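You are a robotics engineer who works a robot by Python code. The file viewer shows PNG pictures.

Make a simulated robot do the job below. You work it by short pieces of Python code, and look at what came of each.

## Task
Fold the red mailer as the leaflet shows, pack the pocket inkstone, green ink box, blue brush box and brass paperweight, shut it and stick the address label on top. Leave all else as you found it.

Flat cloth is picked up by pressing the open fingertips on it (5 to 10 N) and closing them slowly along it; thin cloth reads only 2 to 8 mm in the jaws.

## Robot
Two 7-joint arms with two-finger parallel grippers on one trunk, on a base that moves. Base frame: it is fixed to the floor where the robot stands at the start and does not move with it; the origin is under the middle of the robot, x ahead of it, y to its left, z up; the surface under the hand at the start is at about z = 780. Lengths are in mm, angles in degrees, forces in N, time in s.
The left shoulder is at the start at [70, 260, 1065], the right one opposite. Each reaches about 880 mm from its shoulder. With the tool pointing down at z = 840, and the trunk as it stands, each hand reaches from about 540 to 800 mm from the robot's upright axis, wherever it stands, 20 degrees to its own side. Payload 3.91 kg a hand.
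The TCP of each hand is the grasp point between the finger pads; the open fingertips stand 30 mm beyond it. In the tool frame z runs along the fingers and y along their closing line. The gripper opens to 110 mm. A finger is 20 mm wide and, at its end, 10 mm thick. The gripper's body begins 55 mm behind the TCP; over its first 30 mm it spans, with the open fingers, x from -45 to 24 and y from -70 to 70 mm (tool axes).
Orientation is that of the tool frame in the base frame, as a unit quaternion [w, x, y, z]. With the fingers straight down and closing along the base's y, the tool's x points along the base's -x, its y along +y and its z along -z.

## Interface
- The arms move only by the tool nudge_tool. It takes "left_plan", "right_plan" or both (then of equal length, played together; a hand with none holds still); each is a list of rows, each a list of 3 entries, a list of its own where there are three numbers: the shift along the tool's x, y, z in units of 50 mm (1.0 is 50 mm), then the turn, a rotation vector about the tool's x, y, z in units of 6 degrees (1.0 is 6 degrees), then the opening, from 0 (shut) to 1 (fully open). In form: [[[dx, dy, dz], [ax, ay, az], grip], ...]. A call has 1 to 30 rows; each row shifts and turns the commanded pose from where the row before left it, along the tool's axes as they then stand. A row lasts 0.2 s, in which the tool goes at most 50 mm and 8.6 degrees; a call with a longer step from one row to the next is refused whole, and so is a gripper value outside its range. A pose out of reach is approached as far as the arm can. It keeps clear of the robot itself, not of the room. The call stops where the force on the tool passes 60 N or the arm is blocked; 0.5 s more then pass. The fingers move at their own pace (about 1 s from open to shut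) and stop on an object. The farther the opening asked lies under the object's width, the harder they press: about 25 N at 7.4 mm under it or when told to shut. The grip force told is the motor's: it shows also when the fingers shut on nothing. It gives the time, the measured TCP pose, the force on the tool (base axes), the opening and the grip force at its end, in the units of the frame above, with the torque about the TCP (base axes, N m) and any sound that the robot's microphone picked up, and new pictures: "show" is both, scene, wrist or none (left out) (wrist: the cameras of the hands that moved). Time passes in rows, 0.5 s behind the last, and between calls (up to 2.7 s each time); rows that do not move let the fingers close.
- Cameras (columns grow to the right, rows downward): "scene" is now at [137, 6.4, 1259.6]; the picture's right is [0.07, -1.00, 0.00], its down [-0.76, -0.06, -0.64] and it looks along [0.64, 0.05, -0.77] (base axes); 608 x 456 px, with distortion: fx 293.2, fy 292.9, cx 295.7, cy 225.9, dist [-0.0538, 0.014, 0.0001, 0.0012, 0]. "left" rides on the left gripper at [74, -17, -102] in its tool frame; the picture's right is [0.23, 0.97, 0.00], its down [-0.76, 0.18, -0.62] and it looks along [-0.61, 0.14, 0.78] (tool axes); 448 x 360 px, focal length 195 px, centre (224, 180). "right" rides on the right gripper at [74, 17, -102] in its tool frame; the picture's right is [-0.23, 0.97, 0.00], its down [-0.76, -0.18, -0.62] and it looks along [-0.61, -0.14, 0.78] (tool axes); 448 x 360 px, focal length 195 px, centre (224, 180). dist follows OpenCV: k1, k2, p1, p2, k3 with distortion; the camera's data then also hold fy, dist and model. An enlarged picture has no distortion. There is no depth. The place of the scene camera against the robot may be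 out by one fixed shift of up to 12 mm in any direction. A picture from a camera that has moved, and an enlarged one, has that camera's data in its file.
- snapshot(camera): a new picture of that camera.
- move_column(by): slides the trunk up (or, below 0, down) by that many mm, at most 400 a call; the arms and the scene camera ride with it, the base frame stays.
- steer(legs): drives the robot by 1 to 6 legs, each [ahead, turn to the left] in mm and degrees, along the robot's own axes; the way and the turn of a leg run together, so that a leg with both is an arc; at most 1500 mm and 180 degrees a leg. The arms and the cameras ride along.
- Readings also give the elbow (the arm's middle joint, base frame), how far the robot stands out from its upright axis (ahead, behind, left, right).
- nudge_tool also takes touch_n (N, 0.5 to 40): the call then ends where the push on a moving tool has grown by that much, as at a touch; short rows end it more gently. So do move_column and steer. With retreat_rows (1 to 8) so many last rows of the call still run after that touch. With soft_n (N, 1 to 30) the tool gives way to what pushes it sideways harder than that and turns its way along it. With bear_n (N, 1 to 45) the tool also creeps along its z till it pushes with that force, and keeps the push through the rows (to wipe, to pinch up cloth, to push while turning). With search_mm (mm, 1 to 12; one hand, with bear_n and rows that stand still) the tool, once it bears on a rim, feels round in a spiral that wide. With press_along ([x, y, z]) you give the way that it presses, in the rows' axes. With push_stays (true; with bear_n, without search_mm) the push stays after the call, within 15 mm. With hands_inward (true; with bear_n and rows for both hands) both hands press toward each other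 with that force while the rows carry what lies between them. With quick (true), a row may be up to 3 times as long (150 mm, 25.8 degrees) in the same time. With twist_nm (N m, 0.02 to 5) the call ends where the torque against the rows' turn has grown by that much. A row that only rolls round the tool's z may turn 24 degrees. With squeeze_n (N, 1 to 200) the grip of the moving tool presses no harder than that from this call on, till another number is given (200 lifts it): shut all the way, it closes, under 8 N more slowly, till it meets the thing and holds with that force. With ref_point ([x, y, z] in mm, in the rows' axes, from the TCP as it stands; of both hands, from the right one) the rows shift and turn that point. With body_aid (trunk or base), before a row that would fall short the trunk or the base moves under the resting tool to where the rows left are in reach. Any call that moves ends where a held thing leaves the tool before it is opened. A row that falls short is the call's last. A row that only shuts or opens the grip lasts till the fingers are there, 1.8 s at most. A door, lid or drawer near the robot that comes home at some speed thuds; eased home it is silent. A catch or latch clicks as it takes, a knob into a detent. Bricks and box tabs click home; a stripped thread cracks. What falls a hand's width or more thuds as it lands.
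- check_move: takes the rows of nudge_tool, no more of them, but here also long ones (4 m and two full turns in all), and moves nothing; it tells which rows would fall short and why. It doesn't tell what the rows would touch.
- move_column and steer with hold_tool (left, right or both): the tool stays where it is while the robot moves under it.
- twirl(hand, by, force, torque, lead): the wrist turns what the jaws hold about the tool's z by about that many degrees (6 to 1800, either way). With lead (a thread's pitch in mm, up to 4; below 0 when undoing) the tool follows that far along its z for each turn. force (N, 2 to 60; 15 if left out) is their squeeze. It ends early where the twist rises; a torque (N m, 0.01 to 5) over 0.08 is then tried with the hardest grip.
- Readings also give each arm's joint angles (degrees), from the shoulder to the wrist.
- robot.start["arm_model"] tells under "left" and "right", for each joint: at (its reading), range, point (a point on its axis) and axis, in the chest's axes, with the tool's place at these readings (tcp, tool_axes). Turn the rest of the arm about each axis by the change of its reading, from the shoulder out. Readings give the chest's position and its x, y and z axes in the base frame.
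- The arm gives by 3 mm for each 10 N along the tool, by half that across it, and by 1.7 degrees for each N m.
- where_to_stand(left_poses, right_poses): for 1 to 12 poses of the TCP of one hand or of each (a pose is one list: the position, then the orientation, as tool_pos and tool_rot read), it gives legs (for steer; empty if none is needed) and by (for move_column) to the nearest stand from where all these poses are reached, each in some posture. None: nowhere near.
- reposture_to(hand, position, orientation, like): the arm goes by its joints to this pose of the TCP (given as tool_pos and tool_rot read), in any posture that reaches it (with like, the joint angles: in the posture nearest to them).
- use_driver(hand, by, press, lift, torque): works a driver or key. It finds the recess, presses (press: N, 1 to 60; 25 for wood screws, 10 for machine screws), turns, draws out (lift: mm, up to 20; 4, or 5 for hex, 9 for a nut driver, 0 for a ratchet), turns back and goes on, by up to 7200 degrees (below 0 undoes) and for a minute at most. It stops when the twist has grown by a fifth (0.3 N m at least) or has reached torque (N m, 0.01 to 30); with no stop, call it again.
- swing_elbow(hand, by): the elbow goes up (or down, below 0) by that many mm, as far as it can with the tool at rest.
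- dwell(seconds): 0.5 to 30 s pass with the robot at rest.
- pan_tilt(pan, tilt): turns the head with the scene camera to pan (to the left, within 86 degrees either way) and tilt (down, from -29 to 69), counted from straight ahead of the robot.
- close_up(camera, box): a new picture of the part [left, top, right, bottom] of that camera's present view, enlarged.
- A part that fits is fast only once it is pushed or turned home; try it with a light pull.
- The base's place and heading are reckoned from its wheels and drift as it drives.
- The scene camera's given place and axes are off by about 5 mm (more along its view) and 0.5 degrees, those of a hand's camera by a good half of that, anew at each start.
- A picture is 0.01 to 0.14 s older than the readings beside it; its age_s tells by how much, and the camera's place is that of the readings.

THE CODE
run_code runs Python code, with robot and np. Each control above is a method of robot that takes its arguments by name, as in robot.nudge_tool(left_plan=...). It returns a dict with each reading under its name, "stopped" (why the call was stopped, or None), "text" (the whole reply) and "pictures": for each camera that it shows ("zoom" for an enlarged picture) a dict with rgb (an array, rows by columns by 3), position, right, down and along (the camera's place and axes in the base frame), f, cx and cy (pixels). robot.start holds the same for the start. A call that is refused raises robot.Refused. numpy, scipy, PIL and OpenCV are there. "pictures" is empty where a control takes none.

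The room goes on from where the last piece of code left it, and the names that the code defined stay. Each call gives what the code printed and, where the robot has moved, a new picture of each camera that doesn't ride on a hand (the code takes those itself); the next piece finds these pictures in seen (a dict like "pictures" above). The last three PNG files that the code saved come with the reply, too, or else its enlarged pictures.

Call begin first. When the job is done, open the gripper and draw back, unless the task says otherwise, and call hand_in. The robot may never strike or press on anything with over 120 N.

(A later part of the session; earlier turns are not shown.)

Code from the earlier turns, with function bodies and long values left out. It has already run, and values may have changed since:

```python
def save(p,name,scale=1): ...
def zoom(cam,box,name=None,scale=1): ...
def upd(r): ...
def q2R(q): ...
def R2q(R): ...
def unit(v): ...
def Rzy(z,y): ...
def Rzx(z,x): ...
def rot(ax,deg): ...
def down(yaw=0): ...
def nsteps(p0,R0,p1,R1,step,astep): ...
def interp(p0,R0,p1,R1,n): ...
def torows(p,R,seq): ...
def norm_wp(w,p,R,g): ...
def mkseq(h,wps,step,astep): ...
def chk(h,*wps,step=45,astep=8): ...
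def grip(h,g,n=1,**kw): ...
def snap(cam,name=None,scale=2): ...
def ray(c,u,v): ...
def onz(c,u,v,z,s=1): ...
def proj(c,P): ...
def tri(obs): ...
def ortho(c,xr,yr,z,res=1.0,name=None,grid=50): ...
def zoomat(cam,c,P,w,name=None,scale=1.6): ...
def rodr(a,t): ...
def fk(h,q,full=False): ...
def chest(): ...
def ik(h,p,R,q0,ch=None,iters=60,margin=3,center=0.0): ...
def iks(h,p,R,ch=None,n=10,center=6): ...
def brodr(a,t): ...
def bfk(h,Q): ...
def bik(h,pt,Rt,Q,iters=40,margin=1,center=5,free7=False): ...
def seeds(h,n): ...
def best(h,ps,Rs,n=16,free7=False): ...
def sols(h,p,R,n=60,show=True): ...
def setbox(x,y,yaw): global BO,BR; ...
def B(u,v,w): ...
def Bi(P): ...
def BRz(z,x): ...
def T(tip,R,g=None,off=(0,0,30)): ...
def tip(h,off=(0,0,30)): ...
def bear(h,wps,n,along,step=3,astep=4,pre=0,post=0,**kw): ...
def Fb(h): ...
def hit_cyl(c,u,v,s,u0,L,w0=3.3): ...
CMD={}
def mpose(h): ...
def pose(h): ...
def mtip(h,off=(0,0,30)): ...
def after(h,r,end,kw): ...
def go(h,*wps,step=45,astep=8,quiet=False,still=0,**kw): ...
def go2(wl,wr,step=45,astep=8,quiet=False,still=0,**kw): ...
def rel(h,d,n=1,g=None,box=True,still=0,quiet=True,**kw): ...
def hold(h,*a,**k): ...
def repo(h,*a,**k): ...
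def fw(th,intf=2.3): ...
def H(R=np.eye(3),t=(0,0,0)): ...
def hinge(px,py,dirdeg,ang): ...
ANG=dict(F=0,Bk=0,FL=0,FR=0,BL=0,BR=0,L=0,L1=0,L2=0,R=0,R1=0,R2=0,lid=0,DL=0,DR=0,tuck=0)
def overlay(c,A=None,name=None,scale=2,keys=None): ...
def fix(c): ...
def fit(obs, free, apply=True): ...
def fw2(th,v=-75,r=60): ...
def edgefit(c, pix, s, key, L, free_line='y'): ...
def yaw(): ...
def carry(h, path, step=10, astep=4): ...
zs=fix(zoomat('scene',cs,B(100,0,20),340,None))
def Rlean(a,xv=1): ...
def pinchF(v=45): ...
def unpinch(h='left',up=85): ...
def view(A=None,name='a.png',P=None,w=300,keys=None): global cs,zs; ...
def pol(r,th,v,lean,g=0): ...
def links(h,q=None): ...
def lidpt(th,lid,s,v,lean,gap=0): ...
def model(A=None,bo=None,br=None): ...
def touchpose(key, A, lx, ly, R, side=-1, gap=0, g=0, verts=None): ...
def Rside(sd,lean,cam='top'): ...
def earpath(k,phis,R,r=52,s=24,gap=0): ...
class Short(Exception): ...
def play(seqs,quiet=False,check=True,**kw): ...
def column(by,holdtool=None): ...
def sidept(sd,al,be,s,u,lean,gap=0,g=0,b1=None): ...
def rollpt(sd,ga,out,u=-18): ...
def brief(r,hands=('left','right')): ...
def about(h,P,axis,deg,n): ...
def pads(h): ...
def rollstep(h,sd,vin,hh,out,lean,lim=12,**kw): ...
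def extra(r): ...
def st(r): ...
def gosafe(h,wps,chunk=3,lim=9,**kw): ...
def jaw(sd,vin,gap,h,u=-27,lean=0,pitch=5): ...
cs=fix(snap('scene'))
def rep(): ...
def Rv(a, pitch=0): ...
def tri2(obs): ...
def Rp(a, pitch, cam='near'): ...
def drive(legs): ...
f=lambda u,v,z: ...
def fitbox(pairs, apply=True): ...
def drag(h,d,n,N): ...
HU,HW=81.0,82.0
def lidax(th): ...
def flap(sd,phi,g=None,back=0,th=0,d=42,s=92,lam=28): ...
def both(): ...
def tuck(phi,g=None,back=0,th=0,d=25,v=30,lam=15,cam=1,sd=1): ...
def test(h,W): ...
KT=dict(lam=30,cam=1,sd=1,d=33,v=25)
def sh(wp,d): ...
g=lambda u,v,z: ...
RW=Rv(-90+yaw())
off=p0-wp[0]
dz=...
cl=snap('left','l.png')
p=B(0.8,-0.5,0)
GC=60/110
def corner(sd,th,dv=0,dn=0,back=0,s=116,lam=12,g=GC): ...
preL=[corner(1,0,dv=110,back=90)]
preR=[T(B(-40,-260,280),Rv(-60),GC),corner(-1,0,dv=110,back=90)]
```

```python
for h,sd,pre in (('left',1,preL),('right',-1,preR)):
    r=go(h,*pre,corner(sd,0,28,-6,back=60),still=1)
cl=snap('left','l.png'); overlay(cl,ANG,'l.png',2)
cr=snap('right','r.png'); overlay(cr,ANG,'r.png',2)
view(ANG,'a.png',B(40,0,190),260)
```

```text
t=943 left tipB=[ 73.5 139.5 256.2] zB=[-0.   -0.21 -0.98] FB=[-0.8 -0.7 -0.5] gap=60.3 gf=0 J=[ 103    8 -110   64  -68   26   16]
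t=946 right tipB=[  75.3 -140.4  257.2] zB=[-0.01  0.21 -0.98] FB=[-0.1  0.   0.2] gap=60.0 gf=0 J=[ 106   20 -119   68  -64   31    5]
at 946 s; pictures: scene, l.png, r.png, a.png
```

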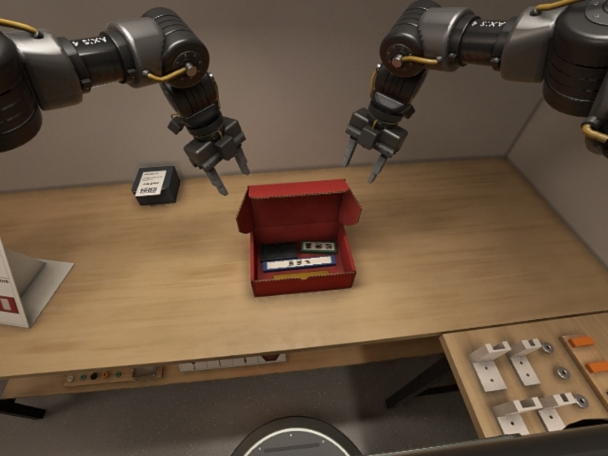

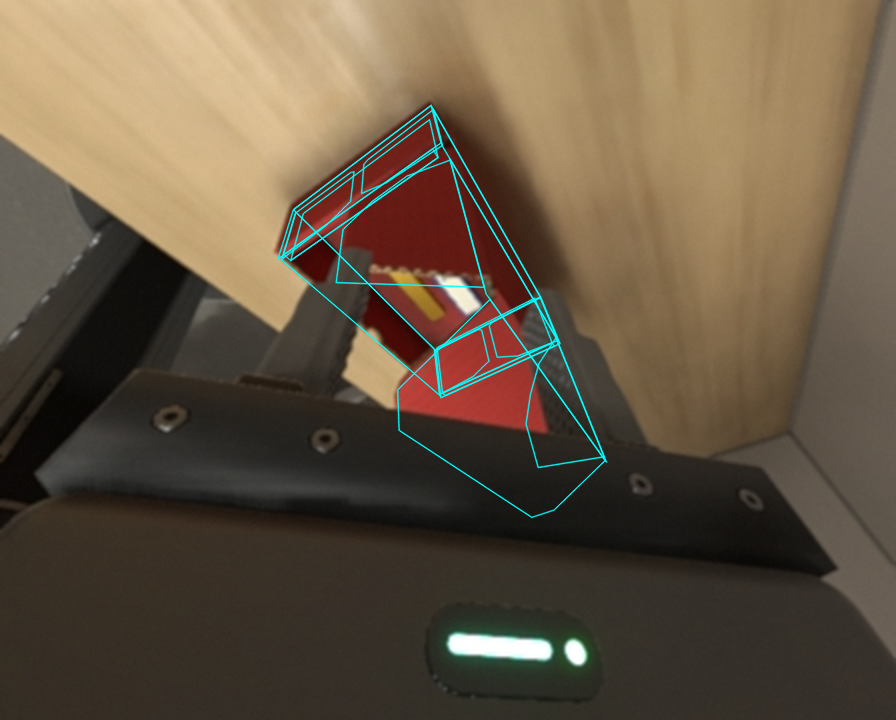

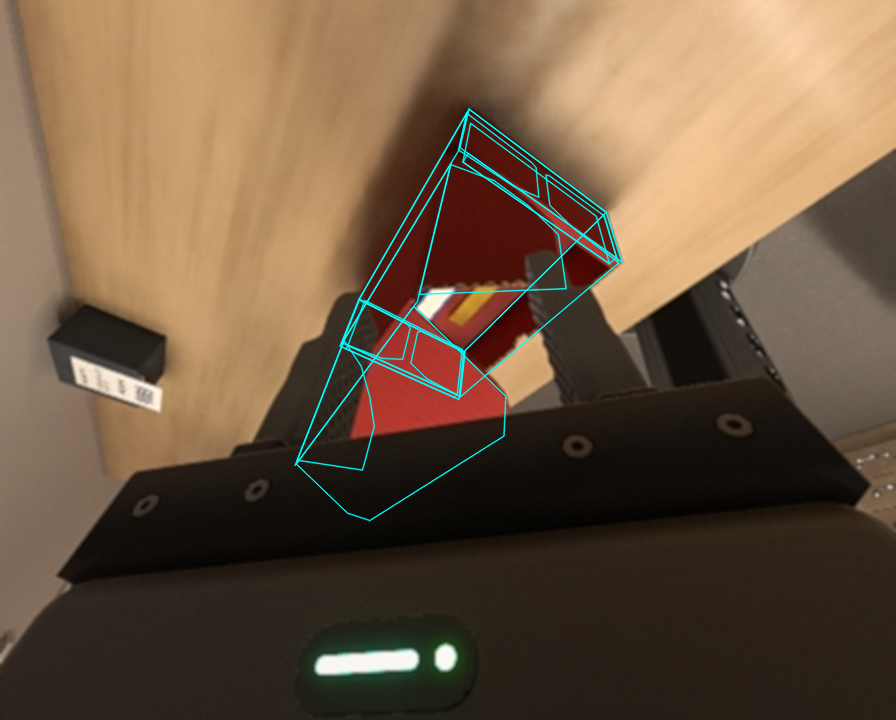

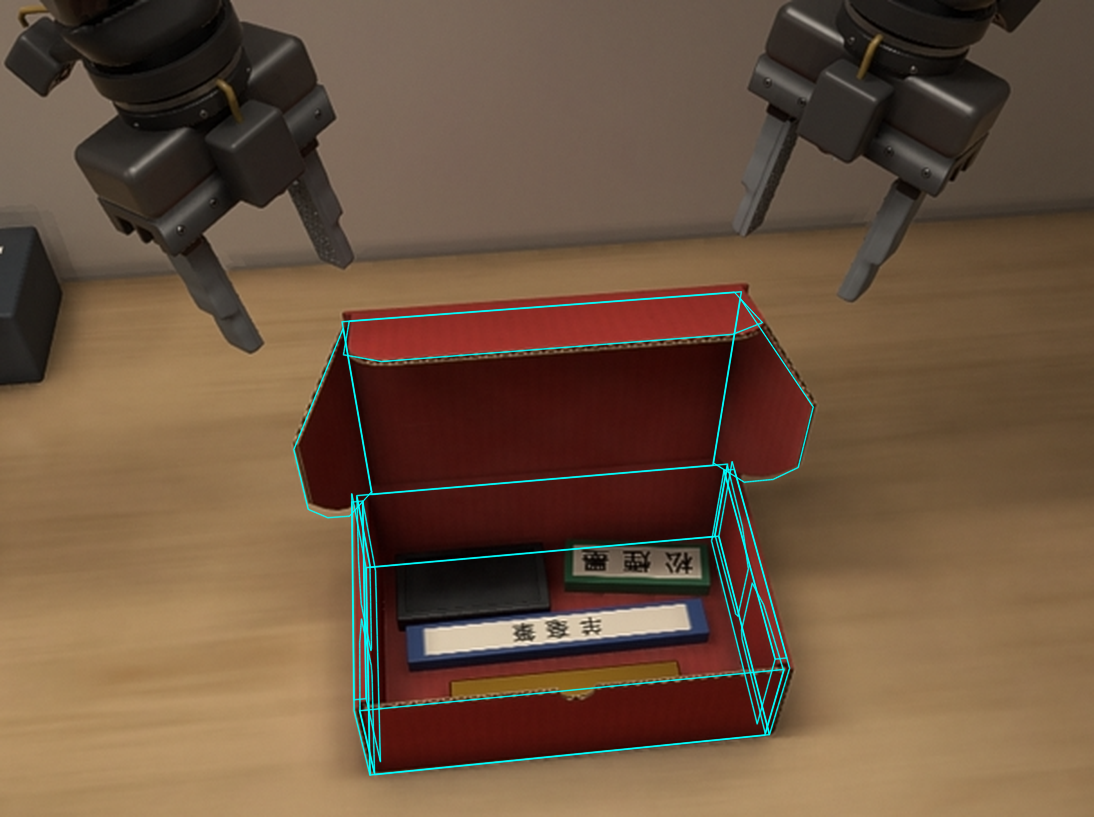

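```python
r=go2([corner(1,0,28,-7,back=30),corner(1,0,28,-7)],[corner(-1,0,28,-7,back=30),corner(-1,0,28,-7)],step=15,still=1,touch_n=4,quiet=True); print(r['stopped']); both()
r=go2([corner(1,0,12,-4),corner(1,0,0,-1)],[corner(-1,0,12,-4),corner(-1,0,0,-1)],step=5,still=2,quiet=True); both()
ANG.update(DL=94,DR=94)
cl=snap('left','l.png'); overlay(cl,ANG,'l.png',2)
cr=snap('right','r.png'); overlay(cr,ANG,'r.png',2)
c=snap('scene','s.png'); z=zoomat('scene',c,B(40,0,150),190,'z1.png',1.8)
```

```text
None
L [-0.  -0.6  0.7] [-0.01, 0.0, 0.01] 60.3 | R [-0.4 -0.1  0.5] [-0.01, -0.02, -0.04] 60.0
L [0.3 1.4 0.2] [0.05, -0.01, -0.08] 59.6 | R [-1.9 -0.8 -0.3] [-0.01, 0.04, 0.02] 60.0
at 951 s; pictures: scene, r.png, s.png, z1.png
```

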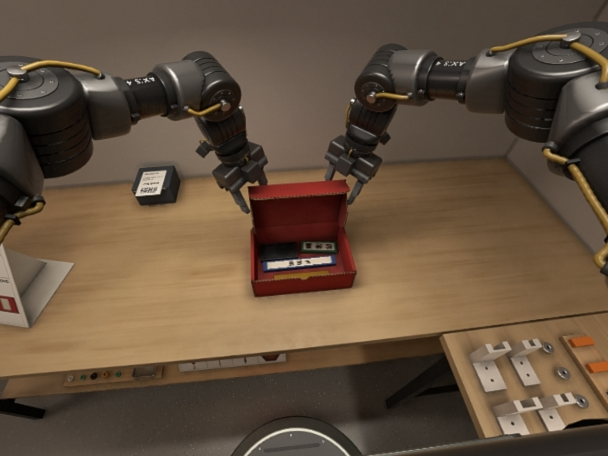

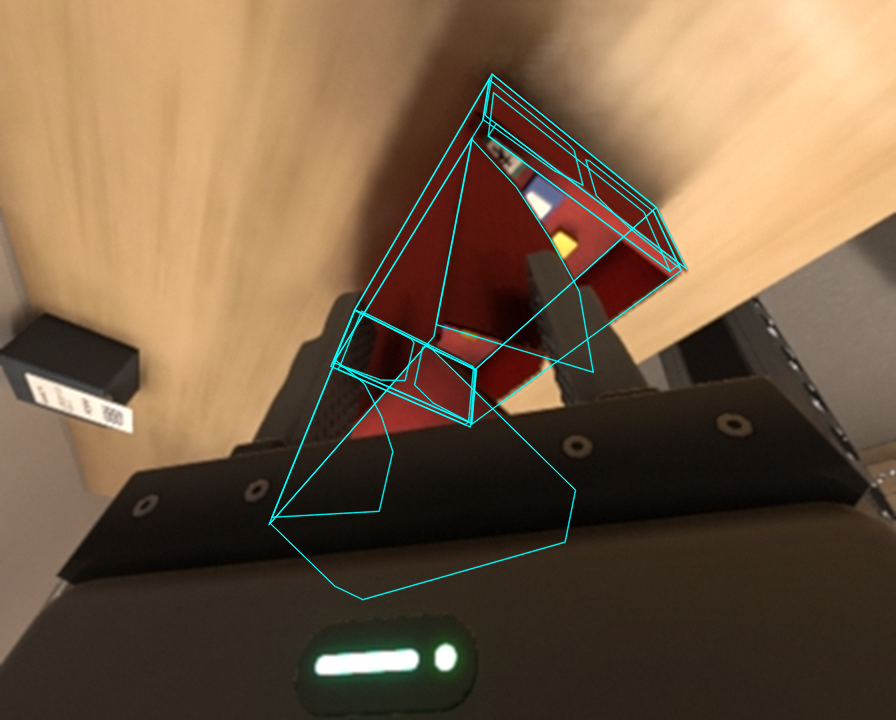

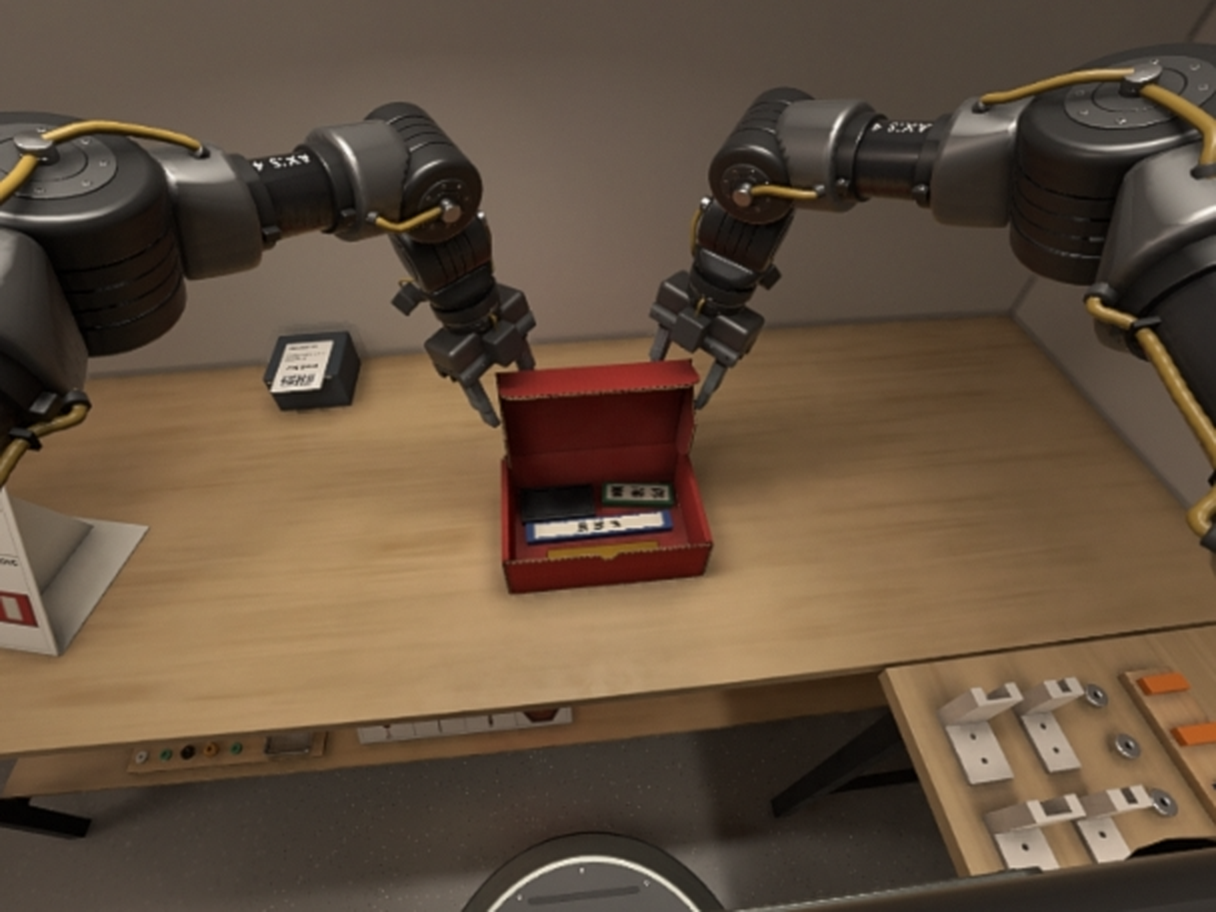

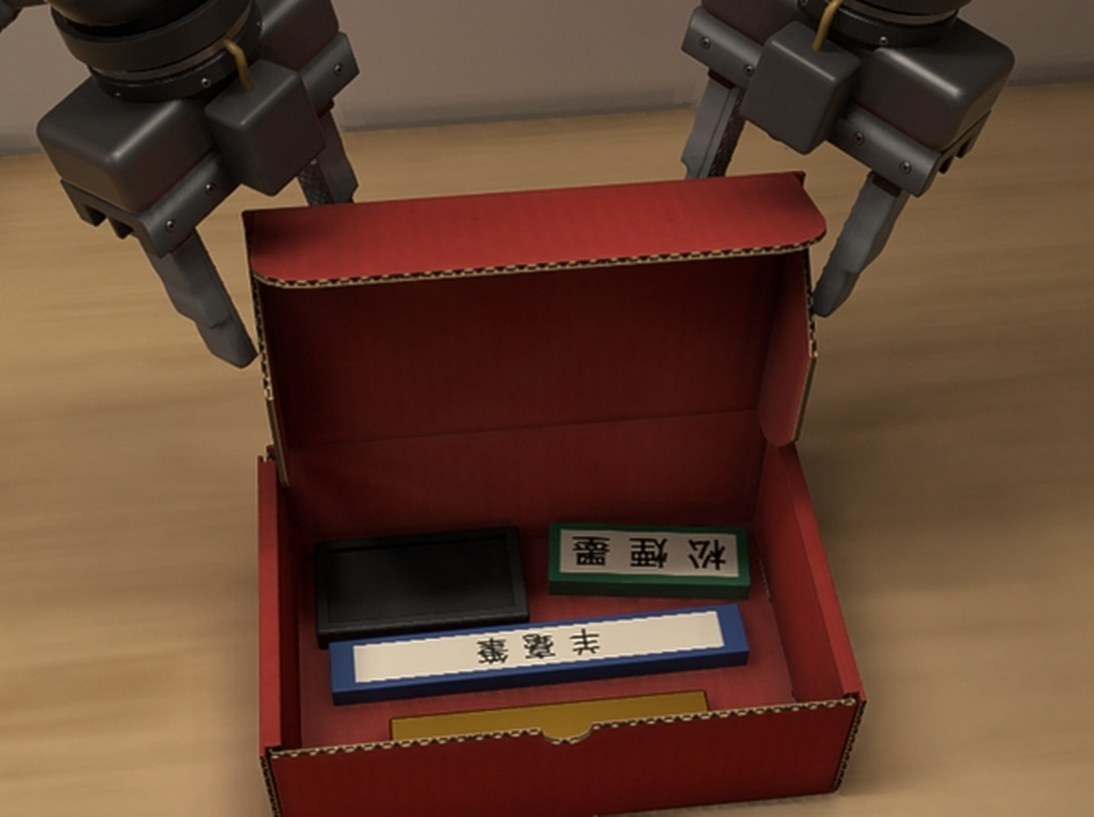

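```python
for t0,t1 in ((0,15),(15,30)):
    A=np.linspace(t0,t1,6)[1:]
    r=go2([corner(1,t) for t in A],[corner(-1,t) for t in A],quiet=True,still=1); print(t1,end=' '); both()
    if max(np.linalg.norm(Fb('left')),np.linalg.norm(Fb('right')))>9: break
ANG.update(lid=t1)
cl=snap('left','l.png'); overlay(cl,ANG,'l.png',2)
cr=snap('right','r.png'); overlay(cr,ANG,'r.png',2)
view(ANG,'a.png',B(0,0,130),220)
```

```text
15 L [-0.2  0.6  0.1] [0.0, -0.04, -0.02] 59.9 | R [ 0.1 -1.2  0.6] [-0.05, 0.03, 0.02] 59.8
30 L [1.6 1.6 1.7] [0.04, 0.03, 0.01] 59.9 | R [-1.3 -0.5  0.3] [-0.05, 0.04, -0.03] 59.8
at 954 s; pictures: scene, l.png, r.png, a.png
```

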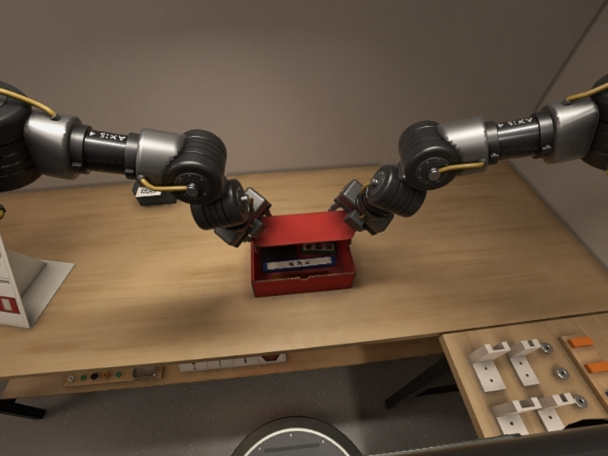

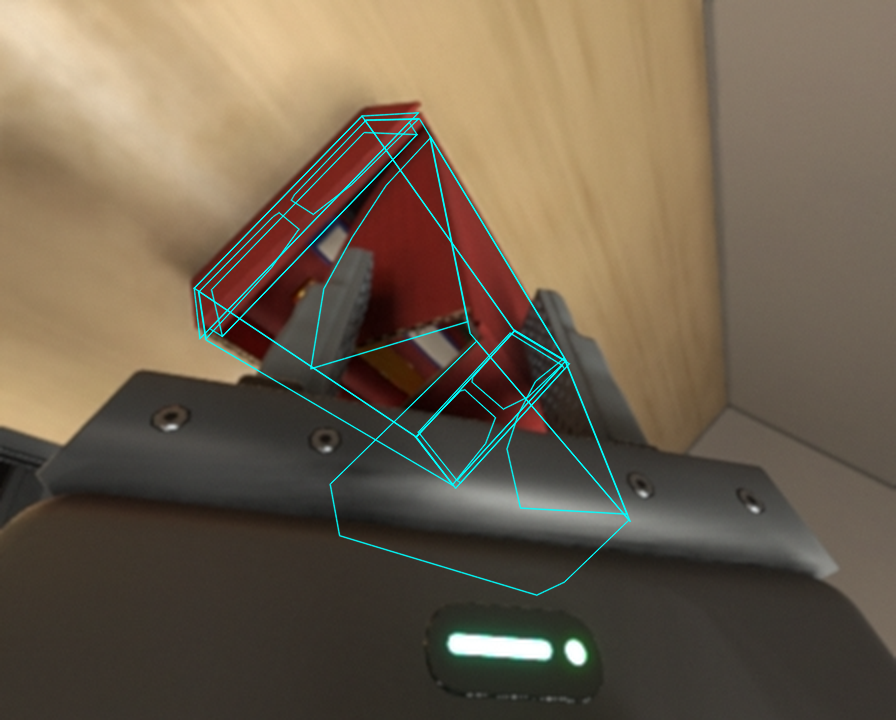

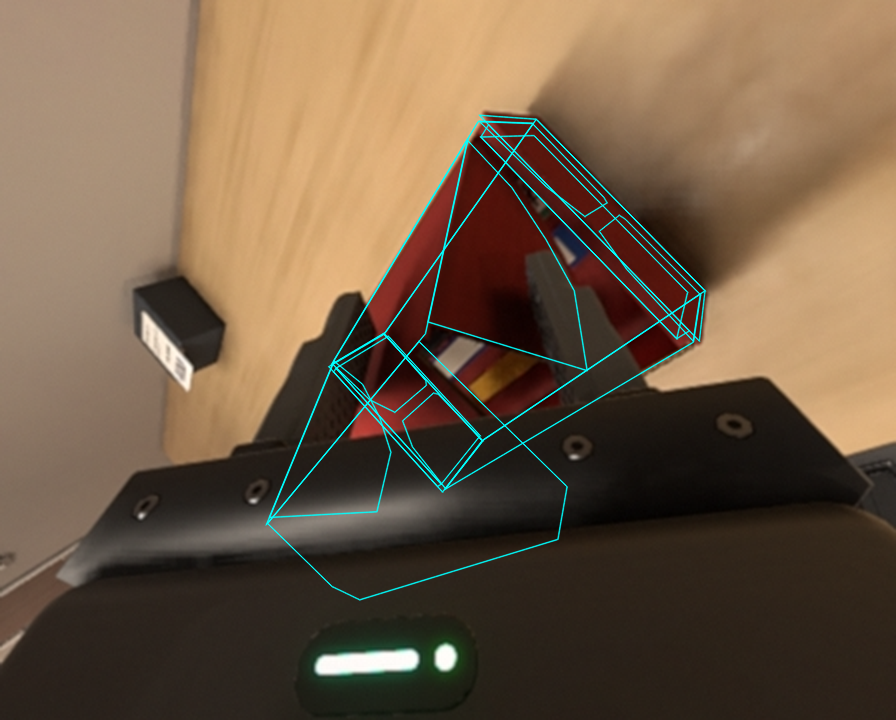

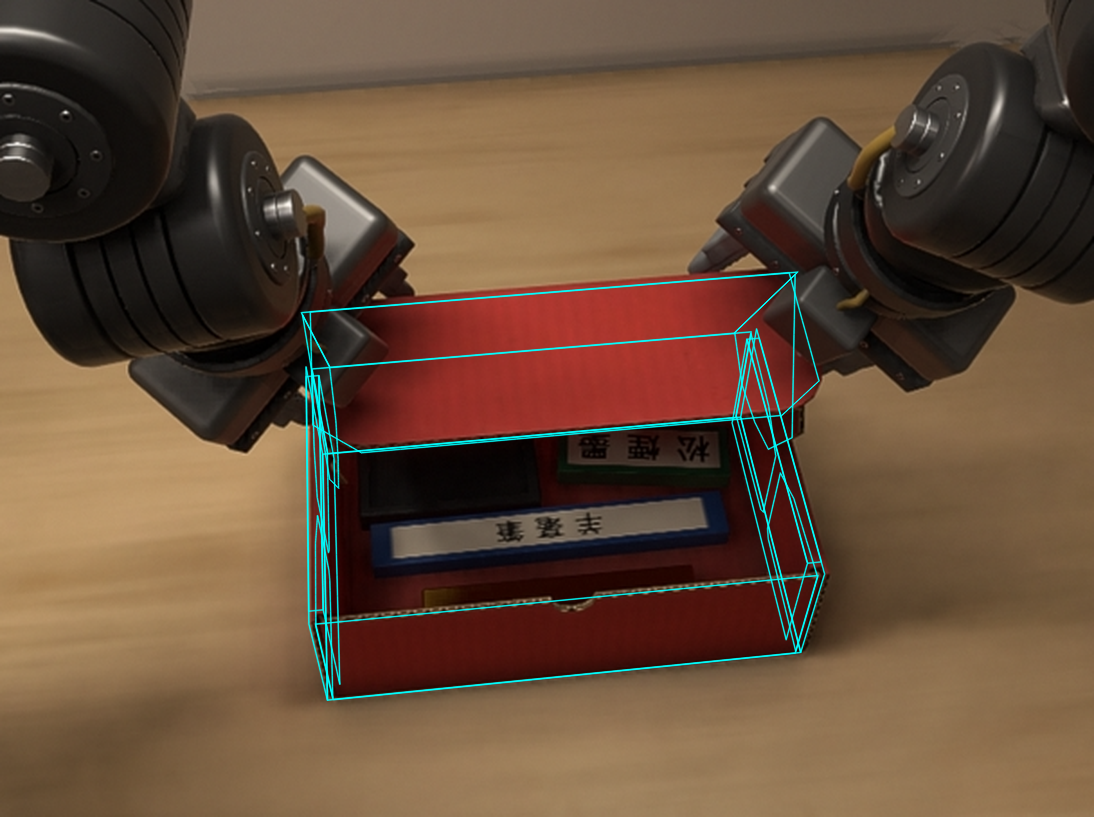

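```python
for t0,t1 in ((30,44),(44,57)):
    A=np.linspace(t0,t1,6)[1:]
    r=go2([corner(1,t) for t in A],[corner(-1,t) for t in A],quiet=True,still=2); print(t1,end=' '); both()
    if max(np.linalg.norm(Fb('left')),np.linalg.norm(Fb('right')))>9: break
ANG.update(lid=t1)
cl=snap('left','l.png'); overlay(cl,ANG,'l.png',2)
cr=snap('right','r.png'); overlay(cr,ANG,'r.png',2)
view(ANG,'a.png',B(-20,0,110),220)
```

```text
44 L [0.2 1.6 1. ] [0.01, 0.01, -0.01] 59.9 | R [-0.2 -1.2  0.2] [-0.05, 0.0, 0.03] 59.8
57 L [0.7 1.  1.9] [0.0, 0.05, 0.06] 59.9 | R [-1.1 -0.5 -0.6] [-0.06, 0.01, -0.02] 59.8
at 958 s; pictures: scene, l.png, r.png, a.png
```

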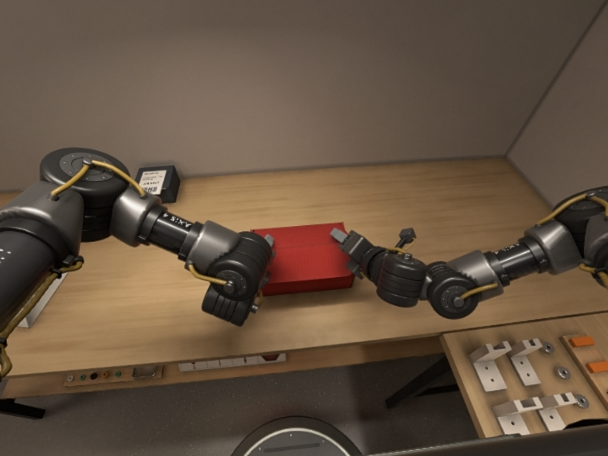

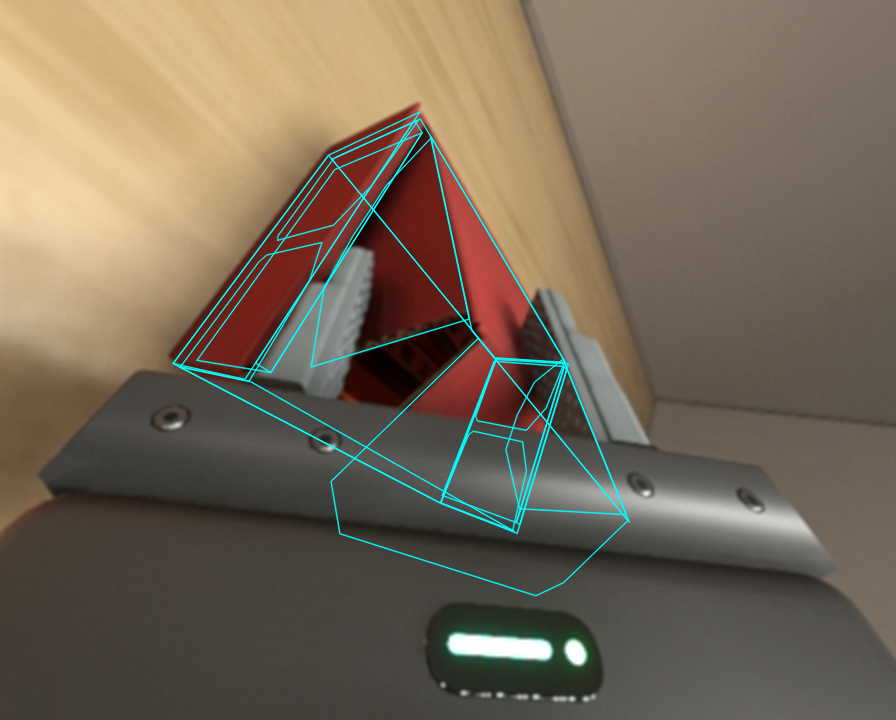

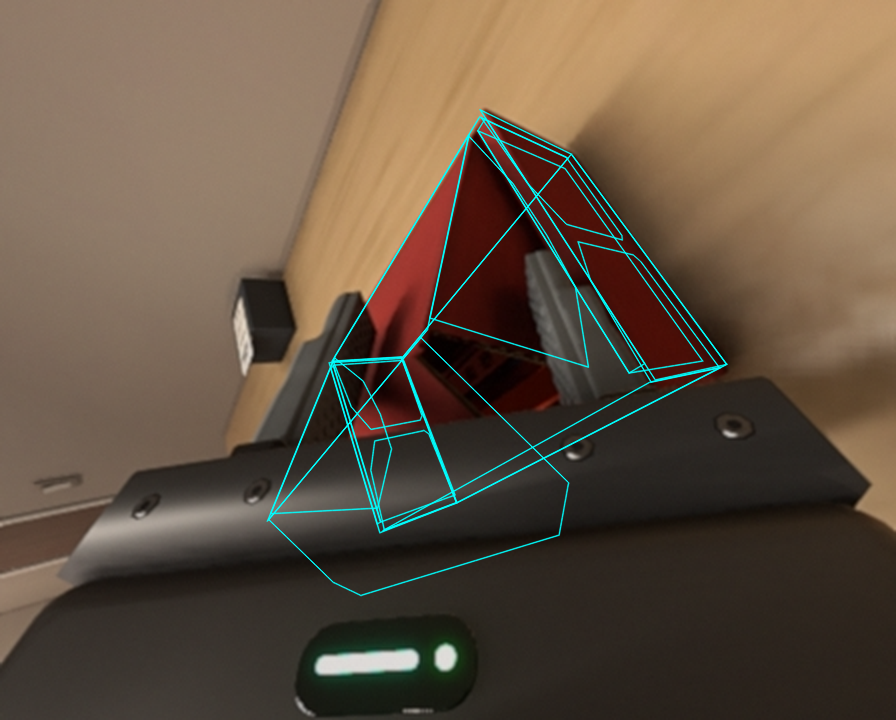

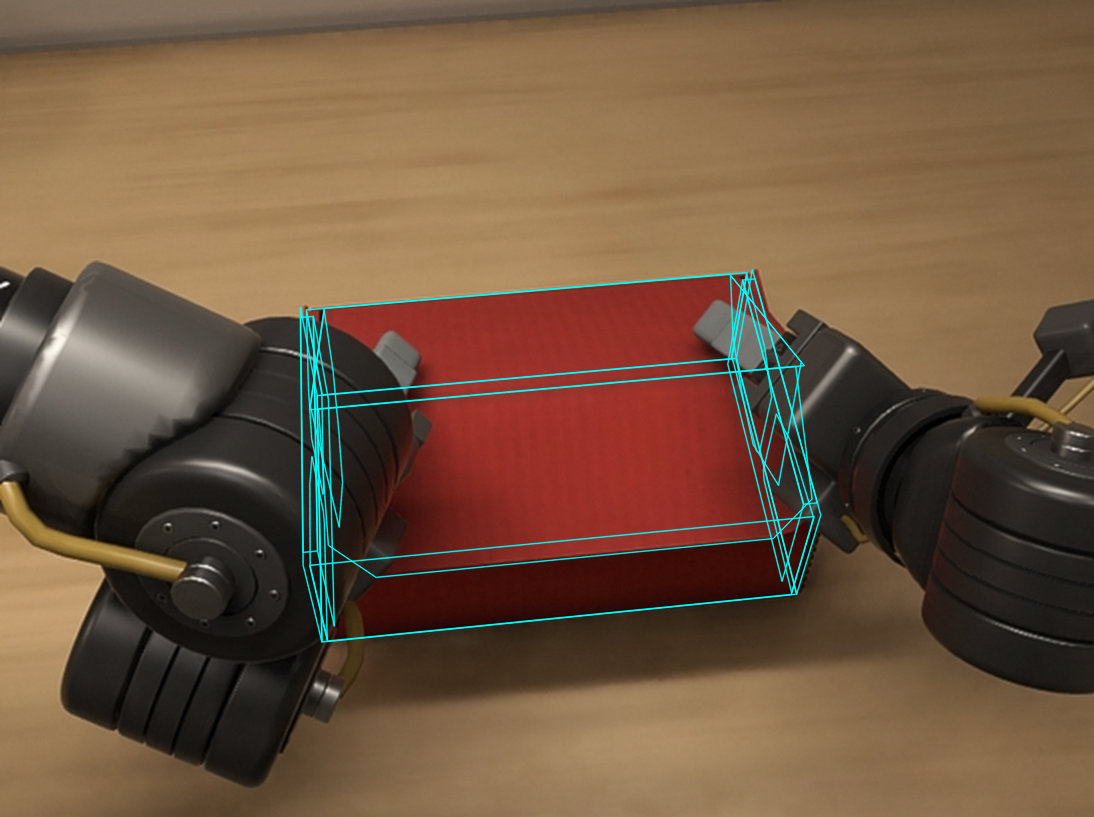

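```python
r=go2([corner(1,57,8)],[corner(-1,57,8)],quiet=True,still=1,step=4); both()
r=go2([corner(1,t,8) for t in (53,49,45,41)],[corner(-1,t,8) for t in (53,49,45,41)],quiet=True,still=1); both()
cl=snap('left','l.png'); ANG.update(lid=50,DL=88,DR=88); overlay(cl,ANG,'l.png',2)
view(ANG,'a.png',B(-20,0,110),220)
```

```text
L [ 1.6 -0.7  0.8] [-0.01, 0.02, 0.05] 59.9 | R [-0.1 -0.1 -1.1] [0.01, 0.02, 0.02] 59.8
L [ 0.2 -0.4  0.6] [-0.01, 0.01, -0.01] 59.7 | R [-0.9 -0.3  0.6] [-0.02, -0.04, -0.02] 59.8
at 960 s; pictures: scene, l.png, a.png
```

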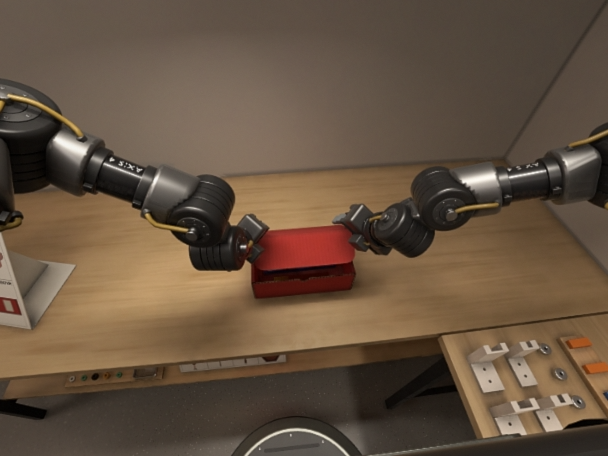

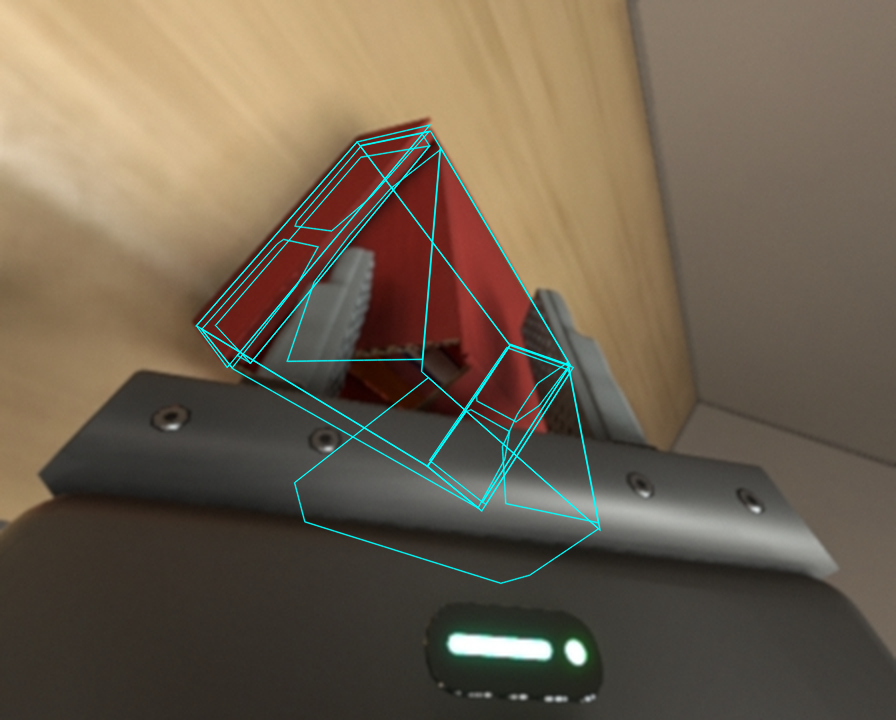

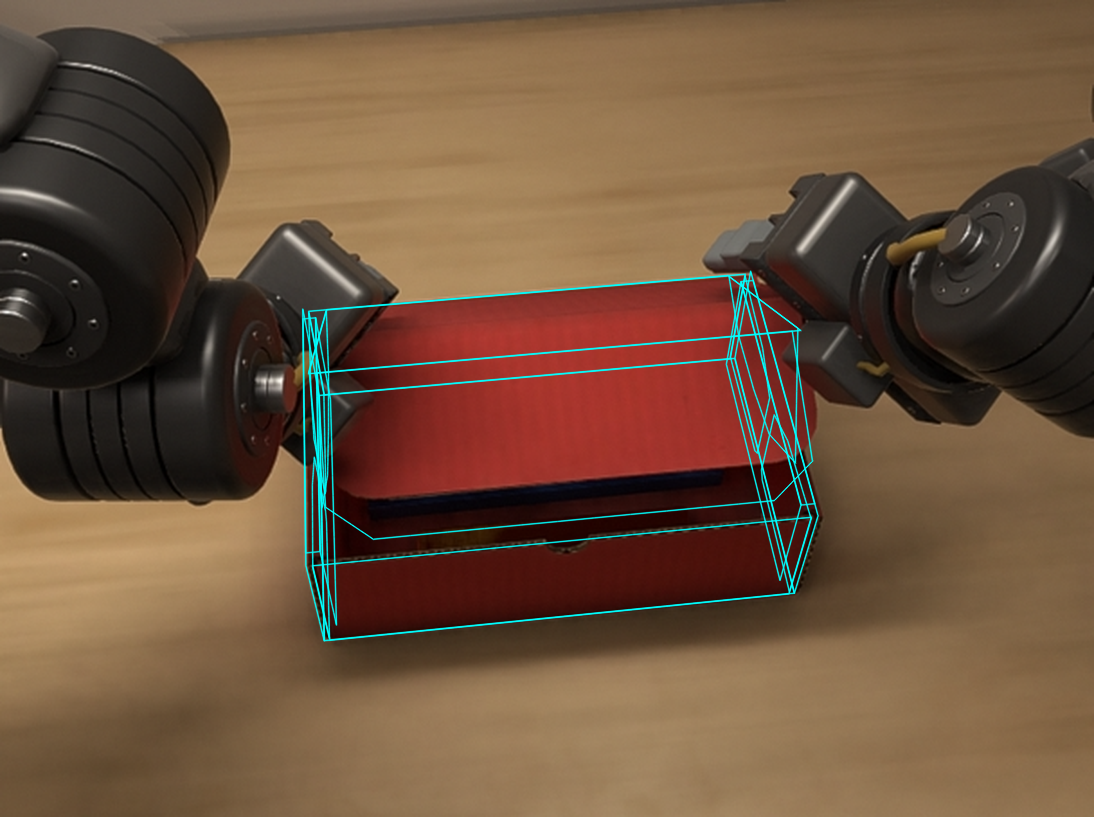

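```python
r=go2([corner(1,t,12) for t in (37,33)],[corner(-1,t,12) for t in (37,33)],quiet=True,still=1); both()
r=go2([corner(1,33,50),corner(1,30,130,back=30)],[corner(-1,33,50),corner(-1,30,130,back=30)],quiet=True,still=1,step=25); both()
ANG.update(lid=41)
cl=snap('left','l.png'); overlay(cl,ANG,'l.png',2)
cr=snap('right','r.png'); overlay(cr,ANG,'r.png',2)
view(ANG,'a.png',B(-20,0,110),220)
```

```text
L [-0.1  0.4 -0.4] [-0.04, 0.0, 0.03] 59.7 | R [0.2 0.5 0.2] [-0.01, 0.01, 0.0] 59.8
L [ 0.3 -0.   0.5] [0.02, 0.04, -0.01] 59.7 | R [-0.2  0.5 -0.1] [0.03, -0.03, 0.01] 59.8
at 963 s; pictures: scene, l.png, r.png, a.png
```

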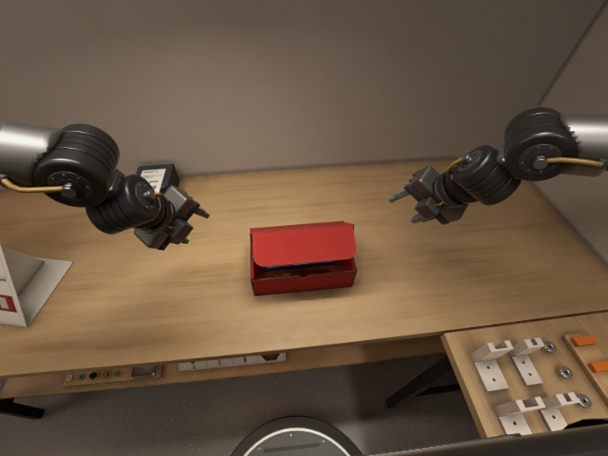

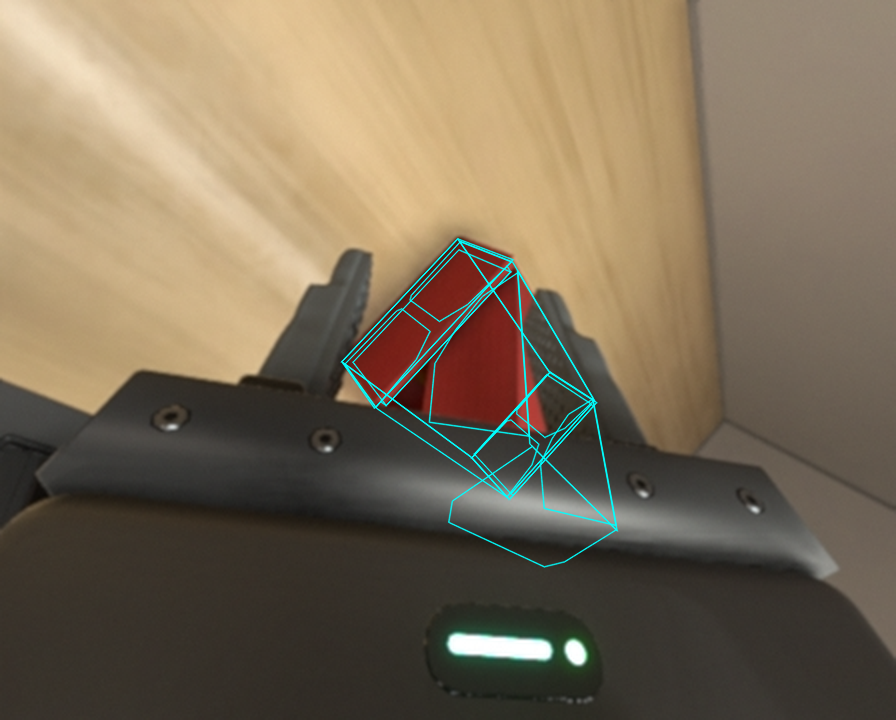

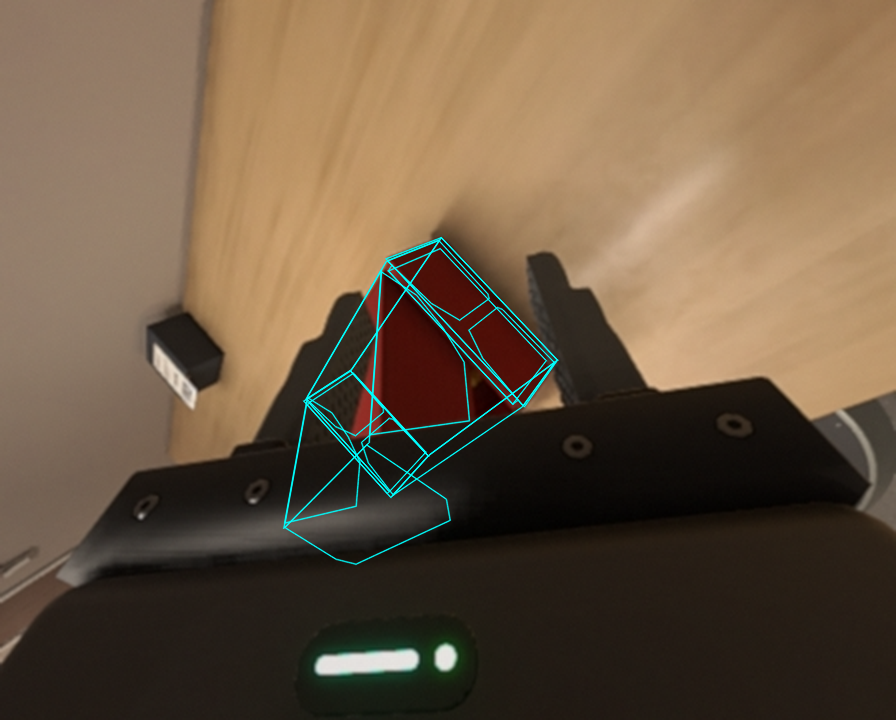

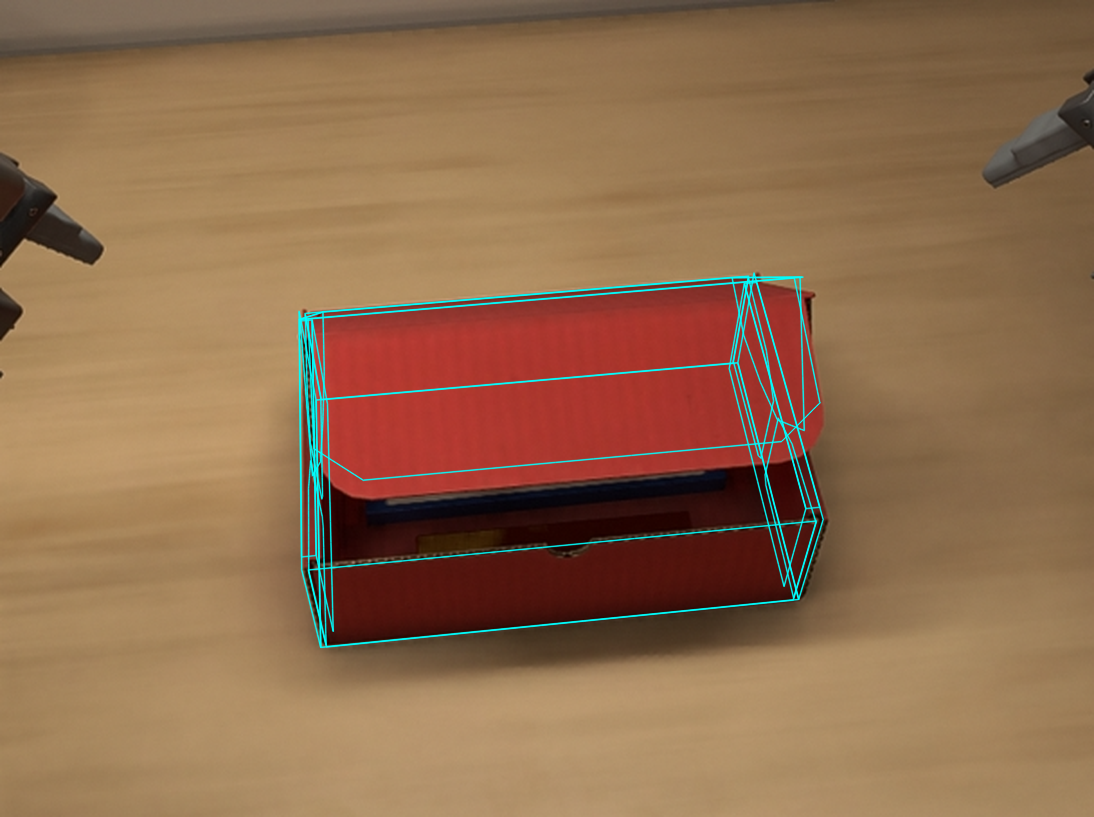

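```python
g=lambda u,v,z: onz(zs,u,v,z,1.8)
HW=83.0; LL=156.0
def tpush(th,phi,d=45,dp=-15,stand=0,v=0,lam=0):
    L,N,V=lidax(th); f=np.radians(phi)
    et=np.cos(f)*L+np.sin(f)*N; n=-np.sin(f)*L+np.cos(f)*N
    C=B(HU,v,HW)+LL*L+d*et-(1.5+stand)*n
    p=np.radians(th+phi-90+dp); z=BR@np.array([np.sin(p),0,-np.cos(p)]); up=BR@np.array([np.cos(p),0,np.sin(p)])
    l=np.radians(lam); z2=np.cos(l)*z-np.sin(l)*V; x=np.cos(l)*V+np.sin(l)*z
    return T(C-9*up,Rzx(z2,x),0)
PATH=[(43.5,64),(47,73),(50,82),(53,91),(56,99),(58.5,105),(60.5,108),(63,108),(66,106)]
for lam in (0,15):
    print(lam,test('left',[T(B(-60,150,260),Rv(70),0),tpush(43.5,64,stand=40,lam=lam)]+[tpush(*q,lam=lam) for q in PATH]))
R0b=Rv(yaw())
WR=[T(B(100,-200,200),R0b,0.9),T(B(110,-5,160),R0b,0.9),T(B(100,-5,62),R0b,0.9)]
print(test('right',WR))
print([np.round(Bi(g(u,v,780+w)),1) for u,v,w in ((813,295,196),(823,425,178),(600,480,173))])
```

```text
0 left hand would fall short: row 18, 19, 20, 21, 22, 23, 24 (row 18: joint 2, 5 at its end (1 is at the shoulder); short by 4.0 mm and 3.0 degrees; another posture of the arm reaches the last pose; with body_aid the robot looks for a place from which the rows are in reach)
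15 left hand would fall short: row 22, 23, 24 (row 22: joint 2, 5 at its end (1 is at the shoulder); short by 7.0 mm and 5.0 degrees; another posture of the arm reaches the last pose; with body_aid the robot looks for a place from which the rows are in reach)
every row is in reach
[array([ -30.3, -116.8,  196. ]), array([ -88.7, -109.9,  178. ]), array([-102.9,  -10.2,  173. ])]
at 963 s; pictures: scene
```

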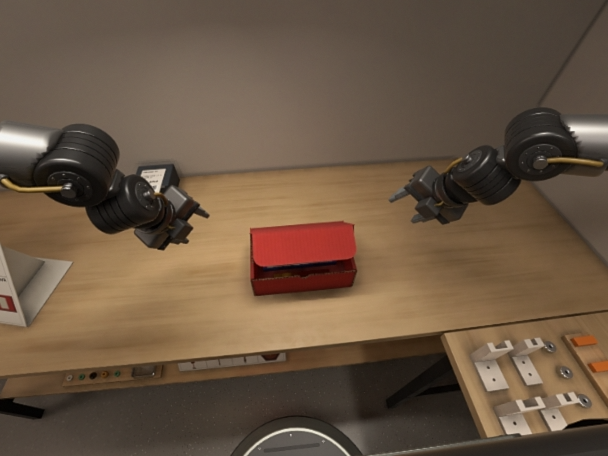

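```python
def tpush(th,phi,d=45,dp=-15,stand=0,v=0,lam=0,sd=-1):
    L,N,V=lidax(th); V=V*sd; f=np.radians(phi)
    et=np.cos(f)*L+np.sin(f)*N; n=-np.sin(f)*L+np.cos(f)*N
    C=B(HU,v,HW)+LL*L+d*et-(1.5+stand)*n
    p=np.radians(th+phi-90+dp); z=BR@np.array([np.sin(p),0,-np.cos(p)]); up=BR@np.array([np.cos(p),0,np.sin(p)])
    l=np.radians(lam); z2=np.cos(l)*z-np.sin(l)*V; x=np.cos(l)*V+np.sin(l)*z
    return T(C-9*up,Rzx(z2,x),0)
PATH=[(45,63),(48,73),(50.5,82),(53,91),(56,99),(58.5,105),(60.5,108),(63,108),(66,106)]
for lam in (0,12,20):
    print(lam,test('right',[T(B(-60,-150,260),Rv(-70),0),tpush(45,63,stand=40,lam=lam)]+[tpush(*q,lam=lam) for q in PATH]))
WL=[T(B(100,200,200),R0b,0.9),T(B(110,10,160),R0b,0.9),T(B(100,10,62),R0b,0.9)]
print(test('left',WL))
```

```text
0 right hand would fall short: row 20, 21, 22, 23, 24 (row 20: joint 2, 3, 5 at its end (1 is at the shoulder); short by 7.0 mm and 5.0 degrees; another posture of the arm reaches the last pose; with body_aid the robot looks for a place from which the rows are in reach)
12 right hand would fall short: row 20, 21, 22, 23, 24 (row 20: joint 3, 5 at its end (1 is at the shoulder); short by 3.0 mm and 2.0 degrees; another posture of the arm reaches the last pose; with body_aid the robot looks for a place from which the rows are in reach)
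20 every row is in reach
left hand would fall short: row 11, 12, 14, 15 (row 11: joint 3 at its end (1 is at the shoulder); short by 40.0 mm and 0.0 degrees; the last pose is in reach with the trunk moved by -100.0 mm; with body_aid the robot looks for a place from which the rows are in reach)
at 963 s; pictures: scene
```

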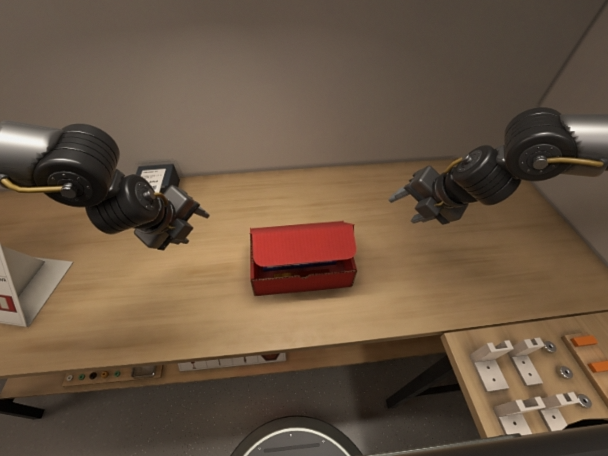

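```python
r=column(-100,'both'); CMD.clear()
for lam in (0,12,20):
    print(lam,test('right',[T(B(-60,-150,260),Rv(-70),0),tpush(45,63,stand=40,lam=lam)]+[tpush(*q,lam=lam) for q in PATH]))
    print(lam,test('left',[T(B(-60,150,260),Rv(70),0),tpush(45,63,stand=40,lam=lam,sd=1)]+[tpush(*q,lam=lam,sd=1) for q in PATH]))
print(test('left',WL)); print(test('right',WR))
```

```text
t=965 left tipB=[ -3.  231.8 201.7] zB=[ 0.49 -0.21 -0.85] FB=[-1.1 -0.2  0.3] gap=59.7 gf=0 J=[ 118   33 -117  123  -56  -16   40]
 right tipB=[  -3.9 -232.8  201.3] zB=[ 0.49  0.21 -0.85] FB=[ 0.7 -0.   0.1] gap=59.8 gf=0 J=[ 114   55 -111  119  -57   -9   13]
0 right hand would fall short: row 20, 21, 22, 23, 24 (row 20: the arm would meet the robot's body; short by 6.0 mm and 3.0 degrees; another posture of the arm reaches the last pose; with body_aid the robot looks for a place from which the rows are in reach)
0 left hand would fall short: row 19, 20, 21, 22, 23, 24 (row 19: joint 2, 5 at its end (1 is at the shoulder); short by 8.0 mm and 5.0 degrees; another posture of the arm reaches the last pose; with body_aid the robot looks for a place from which the rows are in reach)
12 right hand would fall short: row 21, 22, 23, 24 (row 21: joint 2, 3, 5, 7 at its end (1 is at the shoulder); short by 6.0 mm and 4.0 degrees; another posture of the arm reaches the last pose; with body_aid the robot looks for a place from which the rows are in reach)
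12 left hand would fall short: row 20, 21, 22, 23, 24 (row 20: joint 2, 5 at its end (1 is at the shoulder); short by 3.0 mm and 2.0 degrees; another posture of the arm reaches the last pose; with body_aid the robot looks for a place from which the rows are in reach)
20 right hand would fall short: row 21, 22, 23 (row 21: joint 3 at its end (1 is at the shoulder); short by 5.0 mm and 4.0 degrees; another posture of the arm reaches the last pose; with body_aid the robot looks for a place from which the rows are in reach)
20 left hand would fall short: row 22, 23, 24 (row 22: joint 2, 5 at its end (1 is at the shoulder); short by 8.0 mm and 5.0 degrees; another posture of the arm reaches the last pose; with body_aid the robot looks for a place from which the rows are in reach)
left hand would fall short: row 11, 12 (row 11: joint 3 at its end (1 is at the shoulder); short by 40.0 mm and 0.0 degrees; another posture of the arm reaches the last pose; with body_aid the robot looks for a place from which the rows are in reach)
every row is in reach
at 965 s; pictures: scene
```

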